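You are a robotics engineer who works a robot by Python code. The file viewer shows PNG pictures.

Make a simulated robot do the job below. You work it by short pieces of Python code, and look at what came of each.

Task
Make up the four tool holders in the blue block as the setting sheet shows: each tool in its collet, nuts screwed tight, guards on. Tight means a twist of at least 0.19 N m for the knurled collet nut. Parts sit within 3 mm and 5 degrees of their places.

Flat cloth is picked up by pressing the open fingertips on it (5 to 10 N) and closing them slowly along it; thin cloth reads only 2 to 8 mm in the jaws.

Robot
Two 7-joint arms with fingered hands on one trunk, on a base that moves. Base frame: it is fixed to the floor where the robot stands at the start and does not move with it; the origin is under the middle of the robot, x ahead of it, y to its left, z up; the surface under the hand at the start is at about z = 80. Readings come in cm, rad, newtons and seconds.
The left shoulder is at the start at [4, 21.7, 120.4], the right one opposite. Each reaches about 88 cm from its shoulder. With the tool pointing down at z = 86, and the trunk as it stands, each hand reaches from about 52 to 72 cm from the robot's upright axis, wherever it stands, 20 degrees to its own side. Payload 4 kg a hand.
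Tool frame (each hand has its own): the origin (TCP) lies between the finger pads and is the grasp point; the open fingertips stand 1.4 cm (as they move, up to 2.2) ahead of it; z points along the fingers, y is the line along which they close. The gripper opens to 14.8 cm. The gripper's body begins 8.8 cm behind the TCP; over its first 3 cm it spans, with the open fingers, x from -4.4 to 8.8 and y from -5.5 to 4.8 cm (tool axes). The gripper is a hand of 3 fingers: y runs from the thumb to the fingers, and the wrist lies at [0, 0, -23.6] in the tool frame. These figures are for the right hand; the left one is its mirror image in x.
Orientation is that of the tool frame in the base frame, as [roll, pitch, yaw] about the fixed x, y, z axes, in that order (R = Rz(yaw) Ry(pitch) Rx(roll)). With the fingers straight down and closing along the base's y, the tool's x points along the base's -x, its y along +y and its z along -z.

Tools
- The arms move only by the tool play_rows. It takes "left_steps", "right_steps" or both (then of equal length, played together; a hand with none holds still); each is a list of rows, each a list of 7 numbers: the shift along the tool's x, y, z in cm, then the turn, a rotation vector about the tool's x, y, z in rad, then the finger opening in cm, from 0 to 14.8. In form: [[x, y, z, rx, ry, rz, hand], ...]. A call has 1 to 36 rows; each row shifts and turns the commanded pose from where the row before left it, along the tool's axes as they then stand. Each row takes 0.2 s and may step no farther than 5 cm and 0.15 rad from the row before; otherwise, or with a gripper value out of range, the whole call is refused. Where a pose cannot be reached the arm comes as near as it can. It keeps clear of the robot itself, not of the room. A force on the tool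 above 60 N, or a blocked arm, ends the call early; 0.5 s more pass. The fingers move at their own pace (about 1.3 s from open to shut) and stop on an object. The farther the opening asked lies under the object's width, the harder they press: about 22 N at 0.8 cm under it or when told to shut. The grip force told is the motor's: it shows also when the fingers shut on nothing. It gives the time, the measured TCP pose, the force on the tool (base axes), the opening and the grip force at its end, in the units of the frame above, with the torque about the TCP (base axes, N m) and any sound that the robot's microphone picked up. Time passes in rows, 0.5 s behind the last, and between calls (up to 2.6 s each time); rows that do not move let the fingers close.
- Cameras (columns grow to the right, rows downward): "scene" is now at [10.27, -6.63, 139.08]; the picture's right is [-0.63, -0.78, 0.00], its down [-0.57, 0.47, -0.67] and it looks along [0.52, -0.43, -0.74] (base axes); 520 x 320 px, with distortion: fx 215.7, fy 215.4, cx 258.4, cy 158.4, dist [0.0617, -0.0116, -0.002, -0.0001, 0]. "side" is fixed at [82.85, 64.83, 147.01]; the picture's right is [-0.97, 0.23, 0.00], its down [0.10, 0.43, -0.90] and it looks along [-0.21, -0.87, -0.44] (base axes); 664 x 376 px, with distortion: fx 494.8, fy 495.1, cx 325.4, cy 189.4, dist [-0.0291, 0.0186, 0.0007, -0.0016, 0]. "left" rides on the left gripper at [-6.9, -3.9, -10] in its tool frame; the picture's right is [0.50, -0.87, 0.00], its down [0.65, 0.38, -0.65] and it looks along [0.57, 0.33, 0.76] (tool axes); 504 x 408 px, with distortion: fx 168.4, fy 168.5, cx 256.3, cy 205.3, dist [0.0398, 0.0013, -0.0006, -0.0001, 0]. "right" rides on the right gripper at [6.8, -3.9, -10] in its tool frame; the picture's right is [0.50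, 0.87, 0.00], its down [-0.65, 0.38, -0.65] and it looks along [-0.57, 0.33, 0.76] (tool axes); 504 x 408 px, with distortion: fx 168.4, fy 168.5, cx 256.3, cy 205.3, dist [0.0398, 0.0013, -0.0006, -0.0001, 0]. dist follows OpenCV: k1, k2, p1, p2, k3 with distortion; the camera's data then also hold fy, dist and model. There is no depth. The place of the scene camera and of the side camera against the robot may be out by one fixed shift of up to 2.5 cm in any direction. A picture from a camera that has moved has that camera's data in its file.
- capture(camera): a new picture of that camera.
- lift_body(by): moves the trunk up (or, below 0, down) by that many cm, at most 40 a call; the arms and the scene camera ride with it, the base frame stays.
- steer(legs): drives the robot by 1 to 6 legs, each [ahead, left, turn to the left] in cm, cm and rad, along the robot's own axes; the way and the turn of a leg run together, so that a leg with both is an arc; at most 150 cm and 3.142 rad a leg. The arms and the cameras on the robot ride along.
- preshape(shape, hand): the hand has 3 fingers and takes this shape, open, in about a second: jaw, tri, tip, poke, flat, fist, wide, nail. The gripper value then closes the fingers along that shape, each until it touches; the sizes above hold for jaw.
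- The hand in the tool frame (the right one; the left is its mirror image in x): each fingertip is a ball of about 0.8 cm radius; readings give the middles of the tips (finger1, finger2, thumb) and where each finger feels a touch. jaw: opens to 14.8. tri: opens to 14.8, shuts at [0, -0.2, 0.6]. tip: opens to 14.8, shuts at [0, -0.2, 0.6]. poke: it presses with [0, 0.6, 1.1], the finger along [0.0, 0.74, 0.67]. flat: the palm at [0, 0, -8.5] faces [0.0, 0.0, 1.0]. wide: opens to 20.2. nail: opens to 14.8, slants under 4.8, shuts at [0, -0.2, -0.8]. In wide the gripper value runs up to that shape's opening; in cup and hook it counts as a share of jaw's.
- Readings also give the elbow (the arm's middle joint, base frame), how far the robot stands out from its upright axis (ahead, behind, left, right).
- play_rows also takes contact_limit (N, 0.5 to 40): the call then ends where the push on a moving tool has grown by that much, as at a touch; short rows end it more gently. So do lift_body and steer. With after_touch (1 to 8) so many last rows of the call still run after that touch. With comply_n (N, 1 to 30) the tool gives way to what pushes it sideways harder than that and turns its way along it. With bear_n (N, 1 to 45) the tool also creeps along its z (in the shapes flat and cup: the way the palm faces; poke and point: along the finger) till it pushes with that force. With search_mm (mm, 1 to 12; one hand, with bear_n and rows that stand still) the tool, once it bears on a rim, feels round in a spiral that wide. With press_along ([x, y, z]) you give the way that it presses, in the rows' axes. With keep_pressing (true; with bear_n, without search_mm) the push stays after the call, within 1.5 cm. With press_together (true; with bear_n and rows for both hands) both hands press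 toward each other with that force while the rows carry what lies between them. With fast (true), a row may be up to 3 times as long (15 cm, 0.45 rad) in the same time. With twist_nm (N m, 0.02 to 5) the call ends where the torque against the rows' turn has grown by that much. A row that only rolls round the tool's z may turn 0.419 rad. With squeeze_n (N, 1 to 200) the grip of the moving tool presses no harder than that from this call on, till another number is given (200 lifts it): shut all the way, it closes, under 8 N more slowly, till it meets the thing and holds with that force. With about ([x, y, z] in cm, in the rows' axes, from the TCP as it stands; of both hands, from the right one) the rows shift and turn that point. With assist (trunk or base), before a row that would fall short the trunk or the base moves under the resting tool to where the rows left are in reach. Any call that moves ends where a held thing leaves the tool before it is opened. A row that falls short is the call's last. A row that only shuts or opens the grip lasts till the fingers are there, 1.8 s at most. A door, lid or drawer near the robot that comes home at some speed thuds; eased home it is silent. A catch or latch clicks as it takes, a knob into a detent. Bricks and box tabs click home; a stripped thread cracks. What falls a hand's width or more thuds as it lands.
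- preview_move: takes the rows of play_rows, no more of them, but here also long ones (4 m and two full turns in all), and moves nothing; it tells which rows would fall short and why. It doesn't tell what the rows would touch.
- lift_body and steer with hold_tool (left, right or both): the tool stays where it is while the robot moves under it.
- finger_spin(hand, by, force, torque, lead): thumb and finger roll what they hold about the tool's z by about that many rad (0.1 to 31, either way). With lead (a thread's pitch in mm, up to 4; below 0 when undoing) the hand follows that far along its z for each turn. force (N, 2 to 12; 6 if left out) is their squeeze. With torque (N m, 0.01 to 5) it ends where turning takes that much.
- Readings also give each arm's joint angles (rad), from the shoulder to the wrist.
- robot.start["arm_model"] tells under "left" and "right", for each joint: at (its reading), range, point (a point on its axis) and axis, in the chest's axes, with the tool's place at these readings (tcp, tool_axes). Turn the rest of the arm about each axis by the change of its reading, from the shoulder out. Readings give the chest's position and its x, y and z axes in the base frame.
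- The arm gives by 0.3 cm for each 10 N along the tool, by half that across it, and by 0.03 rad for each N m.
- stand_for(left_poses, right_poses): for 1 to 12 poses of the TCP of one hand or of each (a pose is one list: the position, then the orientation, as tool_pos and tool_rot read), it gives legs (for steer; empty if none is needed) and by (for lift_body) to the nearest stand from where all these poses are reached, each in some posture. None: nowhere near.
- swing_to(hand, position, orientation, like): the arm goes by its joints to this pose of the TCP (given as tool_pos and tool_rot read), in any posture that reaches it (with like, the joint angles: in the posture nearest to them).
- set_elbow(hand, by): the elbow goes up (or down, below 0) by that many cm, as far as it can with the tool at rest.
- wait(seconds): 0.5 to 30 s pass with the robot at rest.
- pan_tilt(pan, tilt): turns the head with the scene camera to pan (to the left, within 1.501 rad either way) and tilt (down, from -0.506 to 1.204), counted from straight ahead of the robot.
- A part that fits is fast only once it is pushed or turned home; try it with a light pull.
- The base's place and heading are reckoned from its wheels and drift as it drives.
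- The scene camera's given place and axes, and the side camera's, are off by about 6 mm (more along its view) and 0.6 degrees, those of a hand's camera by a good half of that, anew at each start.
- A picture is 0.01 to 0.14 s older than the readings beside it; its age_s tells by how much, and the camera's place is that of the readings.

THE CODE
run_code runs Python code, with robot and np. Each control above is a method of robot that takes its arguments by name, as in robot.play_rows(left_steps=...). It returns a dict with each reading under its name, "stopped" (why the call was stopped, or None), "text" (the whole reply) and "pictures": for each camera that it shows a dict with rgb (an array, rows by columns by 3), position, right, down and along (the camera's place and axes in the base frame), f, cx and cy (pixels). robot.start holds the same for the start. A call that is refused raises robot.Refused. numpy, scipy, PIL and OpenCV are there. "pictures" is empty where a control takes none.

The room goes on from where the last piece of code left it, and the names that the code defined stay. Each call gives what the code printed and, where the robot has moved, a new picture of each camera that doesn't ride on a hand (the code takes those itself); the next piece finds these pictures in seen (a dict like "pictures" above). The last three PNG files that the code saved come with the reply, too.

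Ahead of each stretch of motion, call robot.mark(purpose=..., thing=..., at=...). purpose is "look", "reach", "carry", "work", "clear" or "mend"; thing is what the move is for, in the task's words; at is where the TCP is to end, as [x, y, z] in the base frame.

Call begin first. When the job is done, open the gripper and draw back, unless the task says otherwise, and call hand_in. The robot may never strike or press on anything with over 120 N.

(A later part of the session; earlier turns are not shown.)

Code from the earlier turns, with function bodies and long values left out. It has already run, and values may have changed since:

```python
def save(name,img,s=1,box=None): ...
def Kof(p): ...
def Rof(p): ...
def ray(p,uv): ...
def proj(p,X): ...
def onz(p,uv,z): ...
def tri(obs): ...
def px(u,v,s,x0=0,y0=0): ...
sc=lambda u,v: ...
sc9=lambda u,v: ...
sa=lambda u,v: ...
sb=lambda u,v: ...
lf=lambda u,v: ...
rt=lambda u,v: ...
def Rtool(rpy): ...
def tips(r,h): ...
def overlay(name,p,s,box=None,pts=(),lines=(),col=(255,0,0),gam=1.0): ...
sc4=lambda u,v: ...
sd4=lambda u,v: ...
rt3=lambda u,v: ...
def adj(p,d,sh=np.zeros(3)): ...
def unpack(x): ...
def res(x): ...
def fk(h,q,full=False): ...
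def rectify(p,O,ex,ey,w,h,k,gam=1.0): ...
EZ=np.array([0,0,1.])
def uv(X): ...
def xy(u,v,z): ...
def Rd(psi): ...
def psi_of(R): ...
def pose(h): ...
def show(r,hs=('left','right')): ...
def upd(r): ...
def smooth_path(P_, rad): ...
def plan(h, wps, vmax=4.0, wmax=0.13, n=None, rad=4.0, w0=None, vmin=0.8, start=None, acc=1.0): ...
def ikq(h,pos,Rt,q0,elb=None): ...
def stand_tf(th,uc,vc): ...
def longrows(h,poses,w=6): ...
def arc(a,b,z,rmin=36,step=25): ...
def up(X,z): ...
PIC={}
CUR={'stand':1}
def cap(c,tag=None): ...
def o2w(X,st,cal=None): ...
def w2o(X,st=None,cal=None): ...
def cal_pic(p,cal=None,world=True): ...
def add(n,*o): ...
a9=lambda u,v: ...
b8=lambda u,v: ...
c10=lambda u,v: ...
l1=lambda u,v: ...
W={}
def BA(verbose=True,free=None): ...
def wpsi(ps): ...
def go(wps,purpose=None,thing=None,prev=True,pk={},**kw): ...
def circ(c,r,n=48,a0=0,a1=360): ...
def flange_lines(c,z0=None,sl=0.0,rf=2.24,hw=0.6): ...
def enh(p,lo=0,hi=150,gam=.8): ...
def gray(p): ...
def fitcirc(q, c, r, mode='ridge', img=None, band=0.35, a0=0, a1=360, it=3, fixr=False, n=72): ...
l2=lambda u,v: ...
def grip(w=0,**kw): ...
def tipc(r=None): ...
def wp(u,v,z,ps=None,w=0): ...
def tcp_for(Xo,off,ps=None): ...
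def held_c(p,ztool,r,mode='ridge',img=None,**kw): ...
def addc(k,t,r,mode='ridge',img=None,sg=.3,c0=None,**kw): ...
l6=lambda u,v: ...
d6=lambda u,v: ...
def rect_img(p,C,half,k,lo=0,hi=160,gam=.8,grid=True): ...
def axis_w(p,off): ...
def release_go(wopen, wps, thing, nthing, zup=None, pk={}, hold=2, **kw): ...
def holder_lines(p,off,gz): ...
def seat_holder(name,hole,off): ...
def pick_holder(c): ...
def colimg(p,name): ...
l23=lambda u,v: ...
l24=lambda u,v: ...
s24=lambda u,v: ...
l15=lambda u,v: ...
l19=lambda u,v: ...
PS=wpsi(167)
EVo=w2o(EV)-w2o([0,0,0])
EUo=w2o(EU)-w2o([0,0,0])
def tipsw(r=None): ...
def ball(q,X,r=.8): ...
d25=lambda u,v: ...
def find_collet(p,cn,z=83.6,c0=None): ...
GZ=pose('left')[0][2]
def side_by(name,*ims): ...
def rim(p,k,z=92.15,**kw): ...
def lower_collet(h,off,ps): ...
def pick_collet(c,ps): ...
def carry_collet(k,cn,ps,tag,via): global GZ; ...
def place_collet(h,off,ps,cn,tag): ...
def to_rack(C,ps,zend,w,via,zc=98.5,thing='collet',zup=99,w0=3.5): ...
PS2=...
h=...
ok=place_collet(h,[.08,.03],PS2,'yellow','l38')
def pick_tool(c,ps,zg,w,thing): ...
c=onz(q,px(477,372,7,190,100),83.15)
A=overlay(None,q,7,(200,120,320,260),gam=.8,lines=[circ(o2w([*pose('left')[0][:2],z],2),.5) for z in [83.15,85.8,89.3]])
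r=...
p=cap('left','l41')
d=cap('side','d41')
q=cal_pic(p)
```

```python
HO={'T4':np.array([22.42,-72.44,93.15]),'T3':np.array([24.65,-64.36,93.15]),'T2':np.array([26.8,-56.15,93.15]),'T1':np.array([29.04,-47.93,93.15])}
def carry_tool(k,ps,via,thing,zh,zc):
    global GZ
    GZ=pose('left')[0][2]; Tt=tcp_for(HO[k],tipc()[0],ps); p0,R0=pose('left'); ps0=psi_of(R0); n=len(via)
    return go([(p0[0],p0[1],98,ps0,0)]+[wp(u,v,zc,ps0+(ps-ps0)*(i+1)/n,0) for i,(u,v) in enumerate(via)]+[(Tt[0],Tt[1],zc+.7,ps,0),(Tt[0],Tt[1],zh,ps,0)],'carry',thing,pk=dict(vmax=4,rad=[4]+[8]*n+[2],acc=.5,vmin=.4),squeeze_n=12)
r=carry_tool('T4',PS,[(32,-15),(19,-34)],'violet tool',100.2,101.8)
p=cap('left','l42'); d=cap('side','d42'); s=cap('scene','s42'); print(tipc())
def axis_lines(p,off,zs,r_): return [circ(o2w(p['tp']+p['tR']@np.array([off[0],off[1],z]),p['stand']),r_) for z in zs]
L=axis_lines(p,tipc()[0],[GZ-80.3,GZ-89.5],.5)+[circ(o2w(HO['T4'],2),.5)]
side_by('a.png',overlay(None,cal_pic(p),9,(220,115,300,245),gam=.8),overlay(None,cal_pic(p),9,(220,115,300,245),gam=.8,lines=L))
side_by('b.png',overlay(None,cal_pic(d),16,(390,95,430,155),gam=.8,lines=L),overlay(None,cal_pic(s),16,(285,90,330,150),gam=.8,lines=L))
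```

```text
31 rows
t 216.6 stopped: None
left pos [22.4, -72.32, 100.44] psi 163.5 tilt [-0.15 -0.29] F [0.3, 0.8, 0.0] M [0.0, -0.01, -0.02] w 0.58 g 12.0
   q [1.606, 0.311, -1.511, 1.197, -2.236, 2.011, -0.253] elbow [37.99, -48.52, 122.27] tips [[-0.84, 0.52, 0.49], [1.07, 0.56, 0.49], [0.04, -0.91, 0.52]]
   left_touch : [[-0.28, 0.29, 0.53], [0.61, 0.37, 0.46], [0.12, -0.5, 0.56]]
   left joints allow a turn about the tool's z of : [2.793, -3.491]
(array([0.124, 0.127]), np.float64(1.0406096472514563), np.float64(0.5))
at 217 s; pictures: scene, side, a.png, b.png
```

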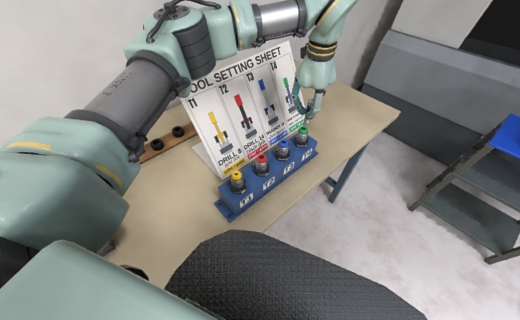

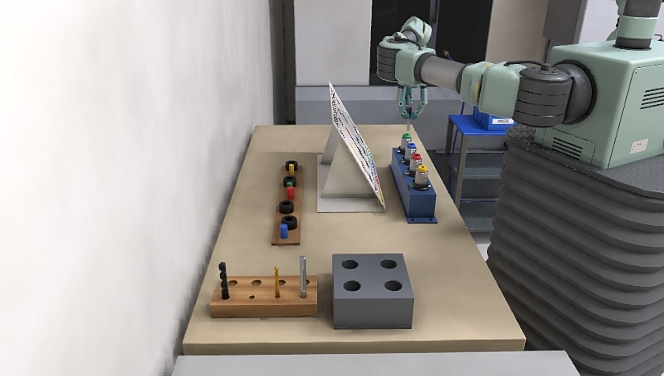

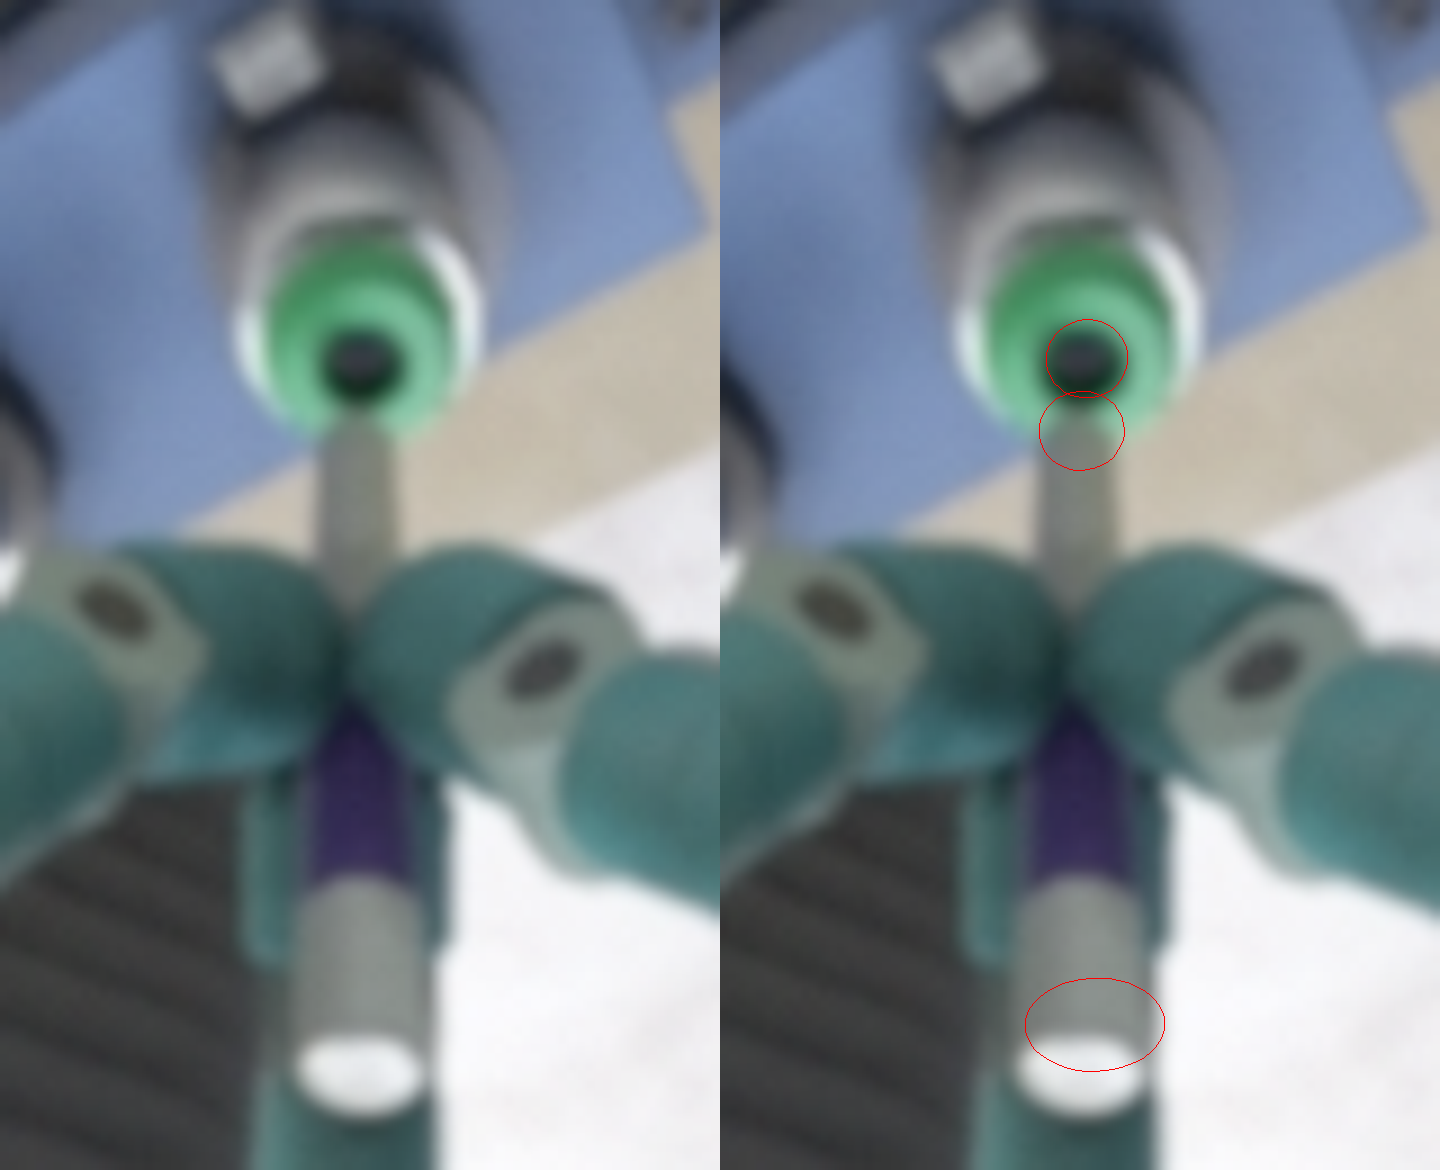

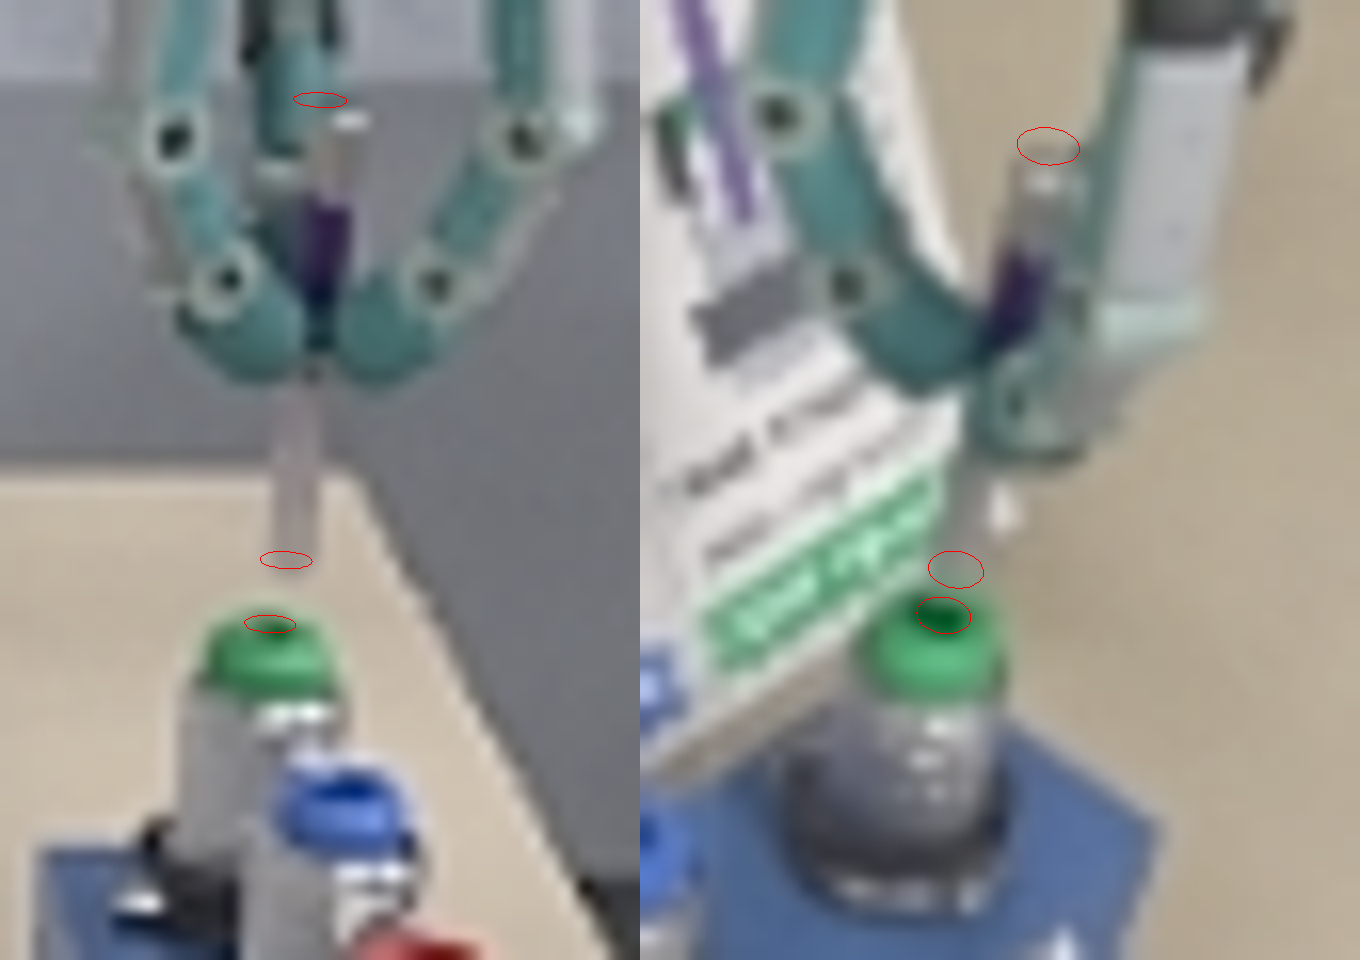

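```python
def nudge(du,dv,dz,n=4,purpose='carry',thing='',w=0,**kw):
    p0,R0=pose('left'); D=du*EUo+dv*EVo+dz*EZ; d_=R0.T@D/n
    robot.mark(purpose=purpose,thing=thing,at=[float(round(a,2)) for a in p0+D])
    r=upd(robot.play_rows(left_steps=[[float(d_[0]),float(d_[1]),float(d_[2]),0,0,0,w]]*n,**kw)); show(r,('left',)); return r
def look_tool(tag,k,cn,zb,rt,sbox,cbox):
    p=cap('left',tag); d=cap('side','d'+tag); s=cap('scene','s'+tag)
    L=axis_lines(p,tipc()[0],[zb],rt)+[circ(o2w(HO[k],CUR['stand']),rt)]
    side_by('a.png',overlay(None,cal_pic(p),14,(235,135,285,205),gam=.8),overlay(None,cal_pic(p),14,(235,135,285,205),gam=.8,lines=L))
    side_by('b.png',overlay(None,cal_pic(d),24,sbox,gam=.8),overlay(None,cal_pic(s),24,cbox,gam=.8))
r=nudge(.28,-.25,-1.0,thing='violet tool',contact_limit=3)
look_tool('l43','T4','green',GZ-80.3,.47,(394,115,422,145),(290,108,320,140))
```

```text
t 218.1 stopped: None
left pos [22.39, -72.55, 99.6] psi 163.5 tilt [-0.15 -0.29] F [1.0, -0.6, -1.5] M [0.0, 0.01, -0.02] w 0.61 g 12.3
   q [1.588, 0.309, -1.513, 1.189, -2.239, 1.993, -0.253] elbow [37.89, -48.53, 121.97] tips [[-0.83, 0.42, 0.53], [0.99, 0.54, 0.48], [0.0, -1.01, 0.41]]
   left_touch : [[-0.3, 0.17, 0.48], [0.6, 0.28, 0.41], [0.08, -0.47, 0.58]]
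   left joints allow a turn about the tool's z of : [2.793, -3.491]
at 218 s; pictures: scene, side, a.png, b.png
```

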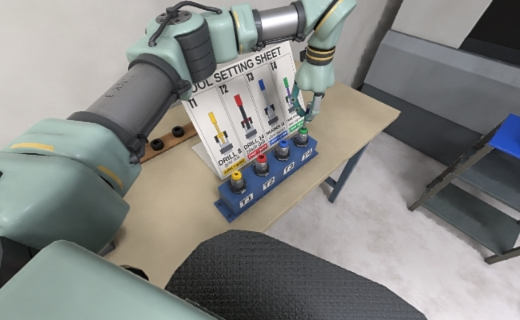

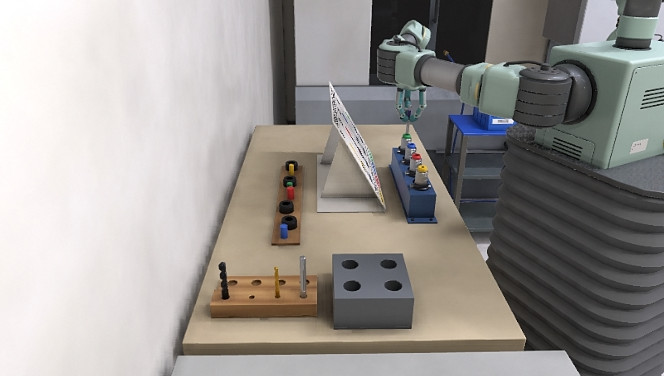

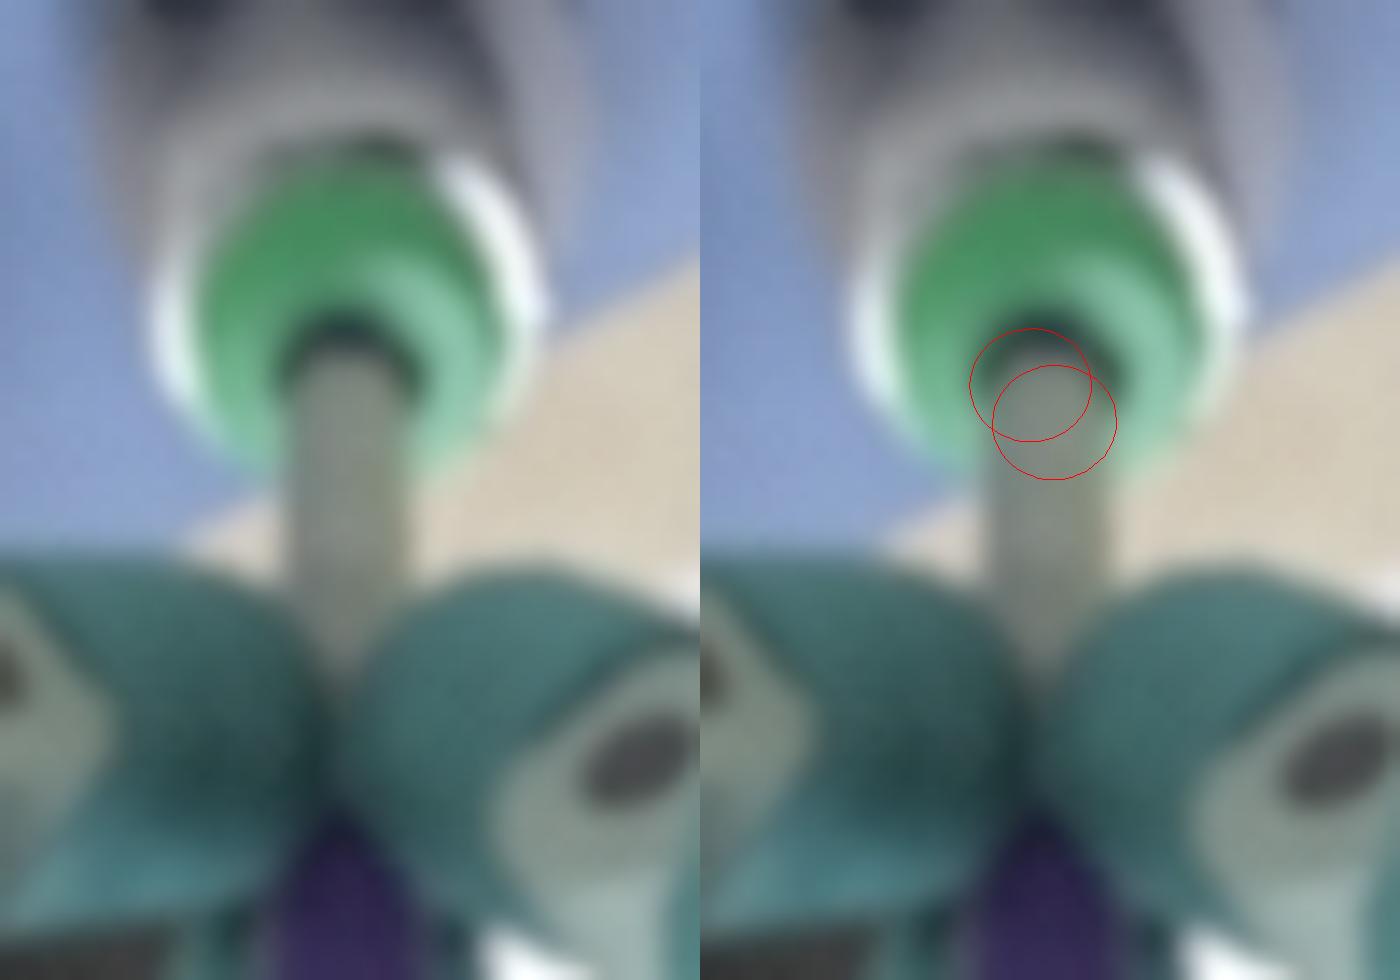

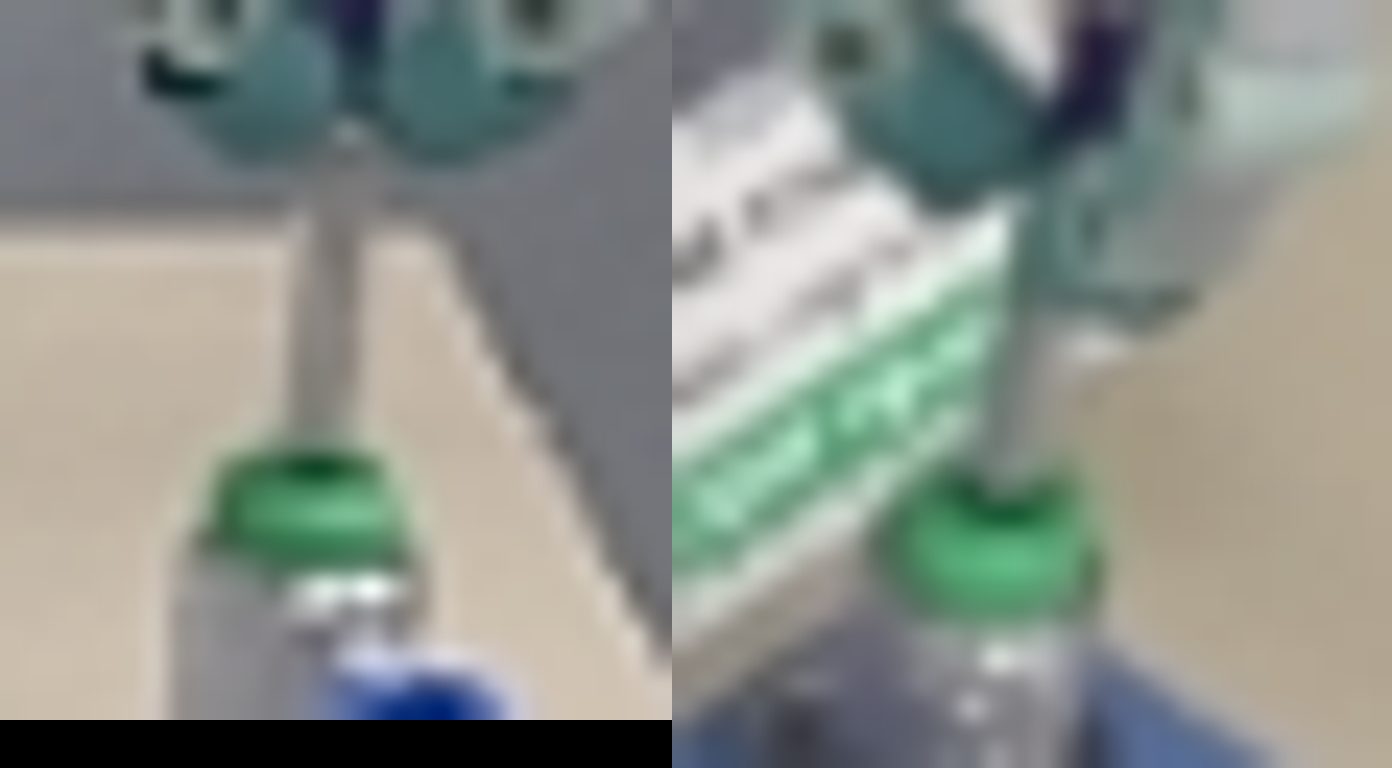

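```python
r=nudge(0.03,0,-4.4,n=16,thing='violet tool',contact_limit=4)
look_tool('l44','T4','green',GZ-80.3,.47,(394,115,422,145),(290,108,320,140))
print('end of tool at',pose('left')[0][2]-(GZ-80.3))
```

```text
t 222.0 stopped: stopped in row 16 (left hand): the force on the tool changed by as much as was asked; the commanded pose now lies on the row's line, as far along as the tool got
left pos [22.53, -72.68, 95.74] psi 163.5 tilt [-0.15 -0.29] F [0.3, -0.5, 1.9] M [-0.04, 0.03, 0.02] w 0.61 g 11.8
   q [1.513, 0.307, -1.492, 1.185, -2.285, 1.95, -0.236] elbow [38.07, -48.47, 118.99] tips [[-0.83, 0.42, 0.53], [1.03, 0.62, 0.48], [0.07, -0.93, 0.46]]
   left_touch : [[-0.26, 0.19, 0.57], [0.56, 0.39, 0.52], [0.11, -0.51, 0.49]]
   left joints allow a turn about the tool's z of : [2.793, -3.491]
   stopped in row 16 (left hand) : the force on the tool changed by as much as was asked; the commanded pose now lies on the row's line, as far along as the tool got
end of tool at 89.83999999999999
at 222 s; pictures: scene, side, a.png, b.png
```

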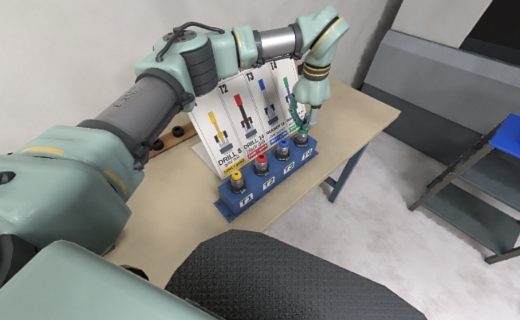

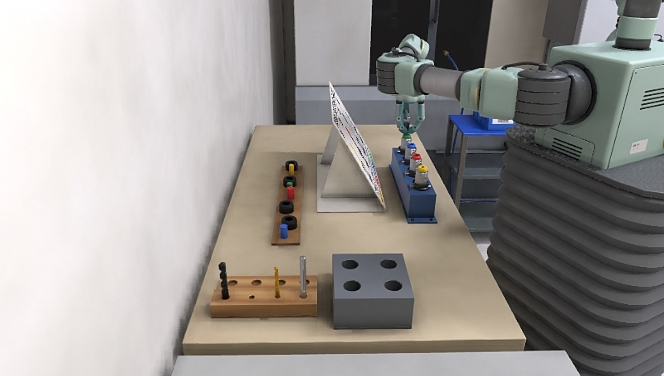

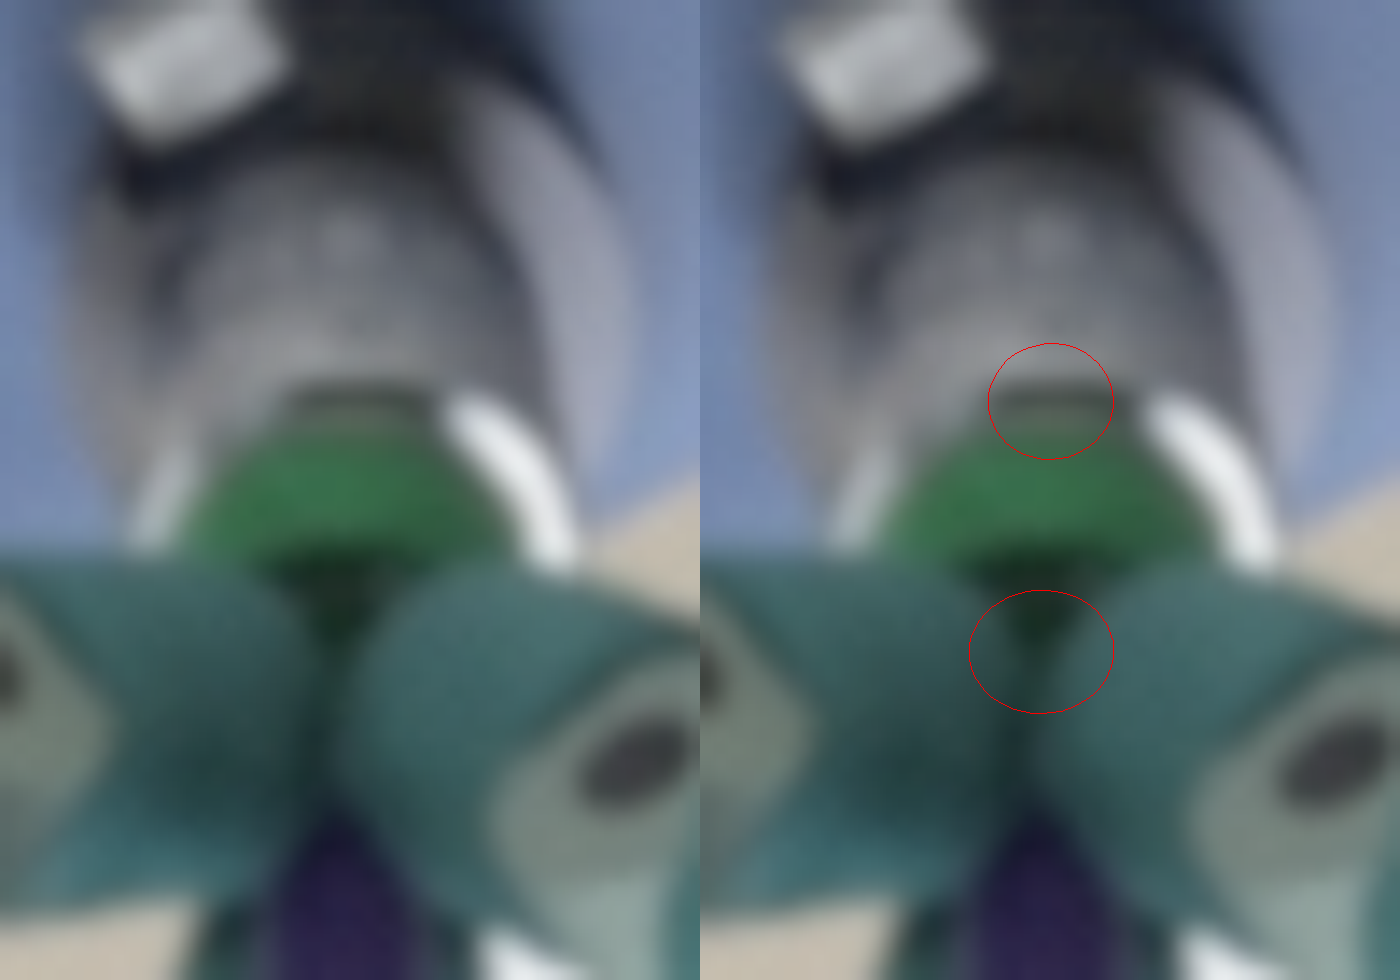

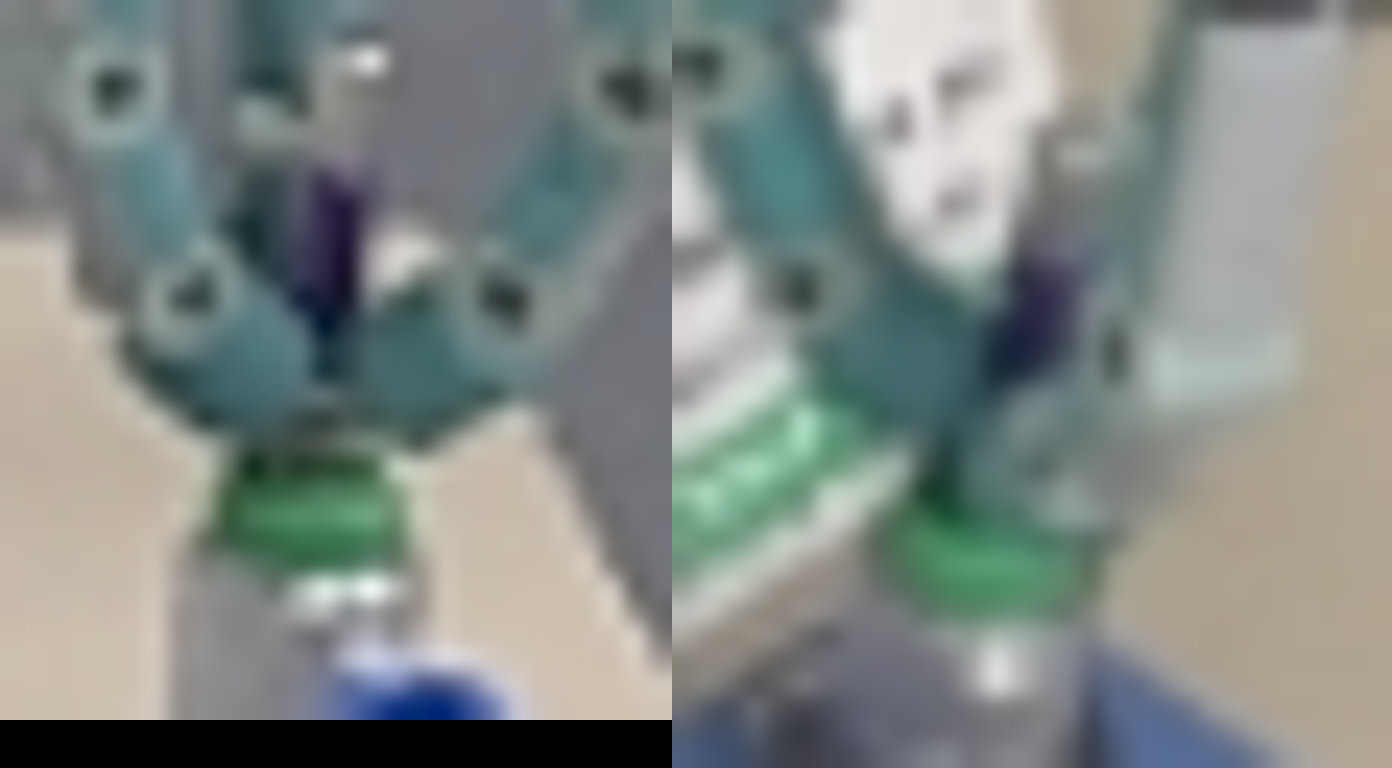

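```python
def open_here(w,thing):
    robot.mark(purpose='clear',thing=thing,at=[float(a) for a in pose('left')[0]])
    r=upd(robot.play_rows(left_steps=[[0,0,0,0,0,0,w]])); print('open',r['left_tool_pos'],r['left_width'],r['left_ft_force']); return r
open_here(2.7,'violet tool')
p=cap('left','l45'); d=cap('side','d45')
C=w2o(W['treamer']); p0,R0=pose('left')
r=go([(p0[0],p0[1],104,PS,2.7),wp(17,-38,101,PS,2.7),wp(31,-15,100,PS,2.7),(C[0],C[1],99.5,PS,2.7),(C[0],C[1],95,PS,2.7)],'reach','reamer',pk=dict(vmax=4.3,rad=[2.5,8,8,3]))
p=cap('left','l46'); d=cap('side','d46'); s=cap('scene','s46')
X=W['treamer']; q=cal_pic(p)
side_by('a.png',overlay(None,q,7,(200,90,320,240),gam=.8,lines=[circ(X,.6),circ([X[0],X[1],83.15],.7)]),overlay(None,cal_pic(PIC['l45']),7,(210,120,310,260),gam=.8))
```

```text
open [22.58, -72.76, 95.75] 2.67 [0.0, -0.8, -0.8]
24 rows
t 229.2 stopped: None
left pos [69.39, -15.95, 95.09] psi 164.1 tilt [ 0.05 -0.05] F [0.3, 0.3, 0.1] M [-0.03, 0.01, 0.01] w 2.76 g 0.0
   q [1.518, 2.098, -1.63, 1.758, -2.11, 1.761, -1.351] elbow [52.68, 6.53, 121.84] tips [[-1.81, 0.93, 0.55], [1.97, 1.05, 0.63], [-0.12, -2.08, 0.57]]
   left joints allow a turn about the tool's z of : [1.745, -4.887]
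at 229 s; pictures: scene, side, a.png
```

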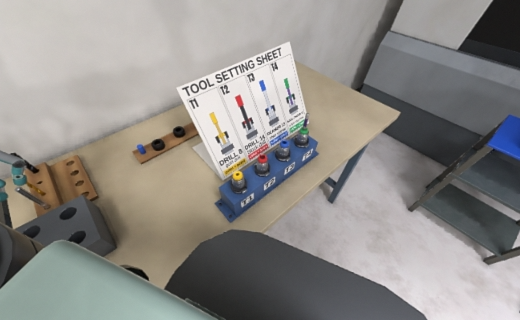

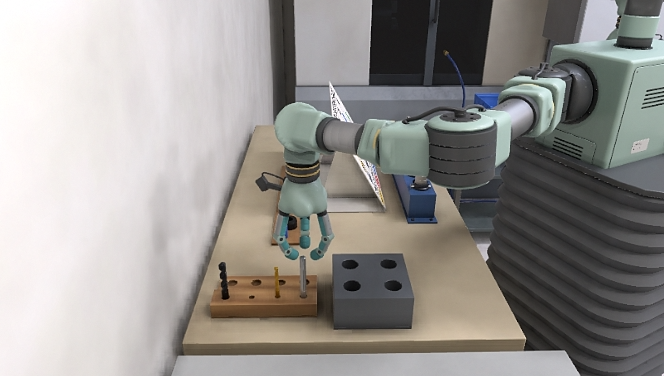

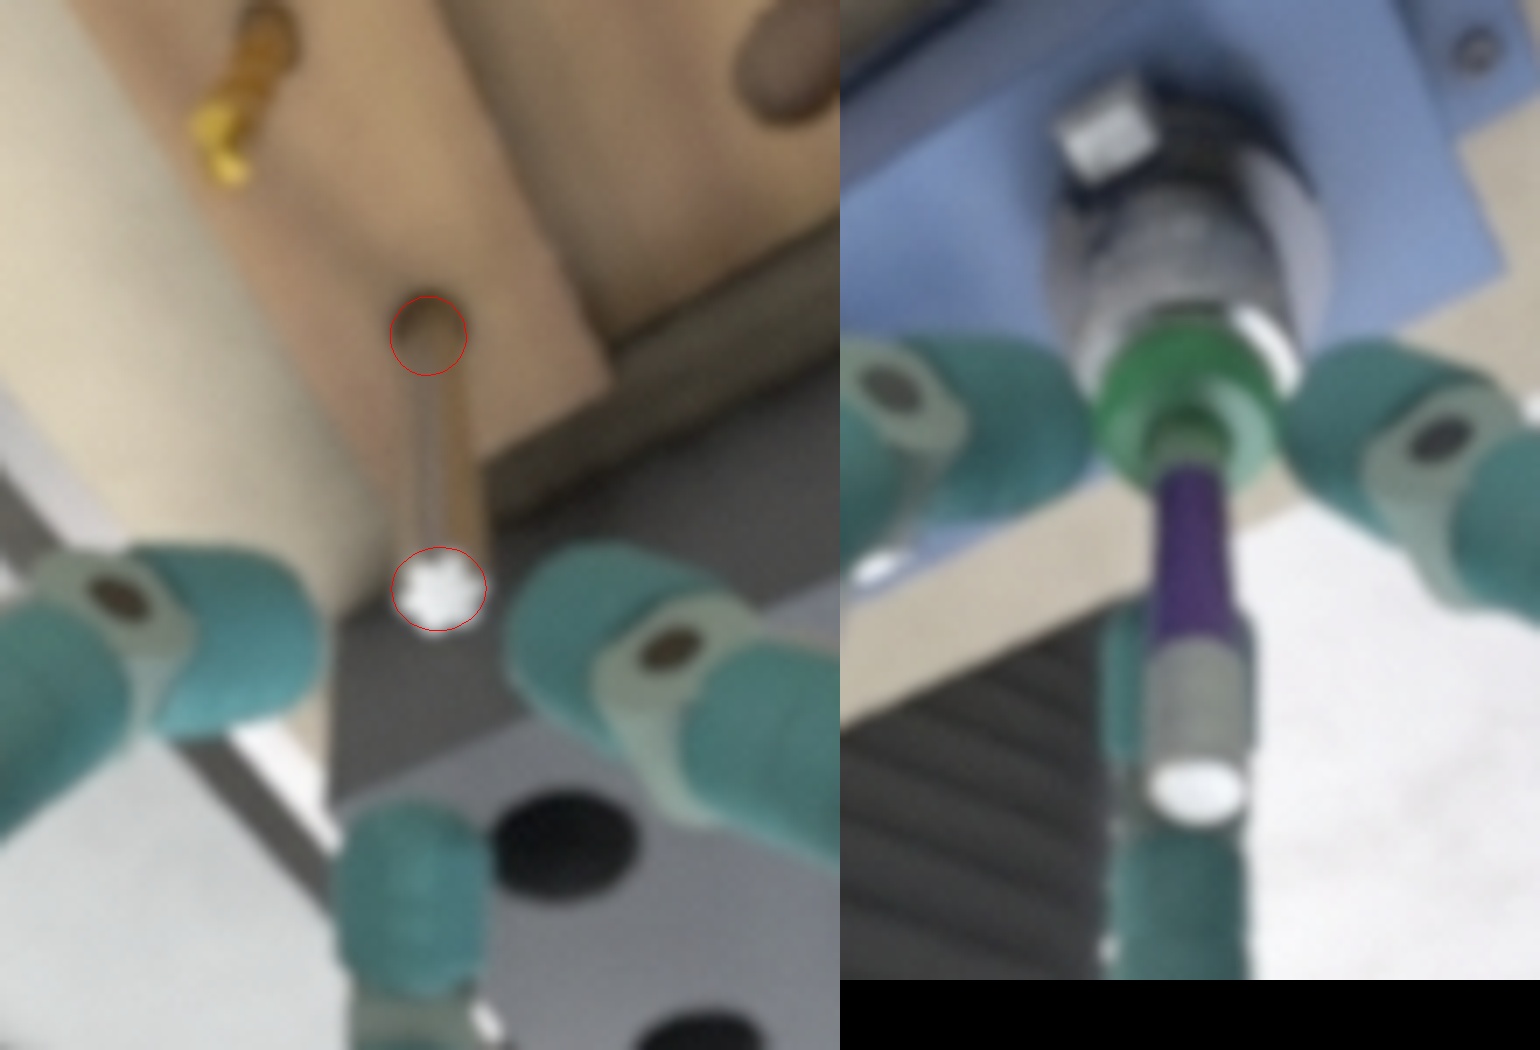

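```python
q=cal_pic(PIC['l46'],world=False); c=(onz(q,px(430,332,7,200,90),83.15)+onz(q,px(440,594,7,200,90),92.3))/2; print(c)
r=pick_tool(c,PS,87.0,2.6,'reamer')
p=cap('left','l47'); q=cal_pic(p)
ZL=lambda zs,r_:[circ(o2w([*pose('left')[0][:2],z],CUR['stand']),r_) for z in zs]
A=overlay(None,q,6,(200,120,320,290),gam=.8,lines=ZL([83.15,86.4,92.3],.6))
if r['stopped'] is None:
    r=upd(robot.play_rows(left_steps=[[0,0,0,0,0,0,0]]*3,squeeze_n=7)); show(r,('left',)); print(tipc())
    p=cap('left','l48'); q=cal_pic(p); side_by('c.png',A,overlay(None,q,6,(200,120,320,290),gam=.8,lines=ZL([83.15,86.4,92.3],.6)))
    if .5<r['left_width']<1.4:
        GZ=pose('left')[0][2]
        r=carry_tool('T3',PS,[(30,-16),(19,-34)],'reamer',93.15+.9+GZ-80.3,102.5)
        look_tool('l49','T3','blue',GZ-80.3,.6,(398,118,426,152),(270,115,300,150)); print(tipc())
```

```text
[ 69.663 -16.51   87.725]
9 rows
t 233.0 stopped: None
left pos [69.6, -16.68, 86.9] psi 164.1 tilt [ 0.05 -0.05] F [0.4, -0.1, 0.5] M [-0.01, 0.0, -0.05] w 2.71 g 0.1
   q [1.62, 2.044, -1.911, 1.703, -2.079, 1.52, -1.237] elbow [53.88, 5.01, 118.82] tips [[-1.81, 0.93, 0.55], [1.73, 1.11, 0.58], [-0.12, -2.08, 0.57]]
   left joints allow a turn about the tool's z of : [1.745, -4.712]
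t 234.6 stopped: None
left pos [69.63, -16.77, 86.78] psi 164.1 tilt [ 0.05 -0.05] F [-0.6, -0.3, -0.6] M [0.0, -0.02, -0.04] w 0.89 g 7.1
   q [1.621, 2.044, -1.915, 1.702, -2.079, 1.517, -1.237] elbow [53.85, 4.99, 118.68] tips [[-1.12, 0.63, 0.46], [1.0, 0.57, 0.56], [-0.04, -1.13, 0.52]]
   left_mean force : [0.03, 0.1, 0.22]
   left_touch : [[-0.57, 0.28, 0.43], [0.55, 0.31, 0.59], [-0.01, -0.52, 0.63]]
   right_mean force : [0.08, -0.09, 0.14]
   left joints allow a turn about the tool's z of : [1.745, -4.712]
(array([-0.075,  0.06 ]), np.float64(1.1902309376130416), np.float64(0.5133333333333333))
27 rows
t 241.3 stopped: None
left pos [24.34, -64.11, 100.82] psi 163.8 tilt [-0.09  0.3 ] F [-0.3, 0.8, -0.6] M [0.02, 0.01, 0.0] w 0.86 g 12.5
   q [1.559, 0.517, -1.431, 1.628, -2.293, 2.11, -0.082] elbow [44.56, -44.83, 120.87] tips [[-1.12, 0.63, 0.46], [0.87, 0.52, 0.5], [-0.05, -1.0, 0.44]]
   left_touch : [[-0.75, 0.35, 0.54], [0.42, 0.3, 0.54], [-0.12, -0.54, 0.55]]
   left joints allow a turn about the tool's z of : [2.967, -3.491]
(array([-0.151,  0.1  ]), np.float64(1.104370383256422), np.float64(0.4666666666666666))
at 241 s; pictures: scene, side, c.png, a.png, b.png
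```

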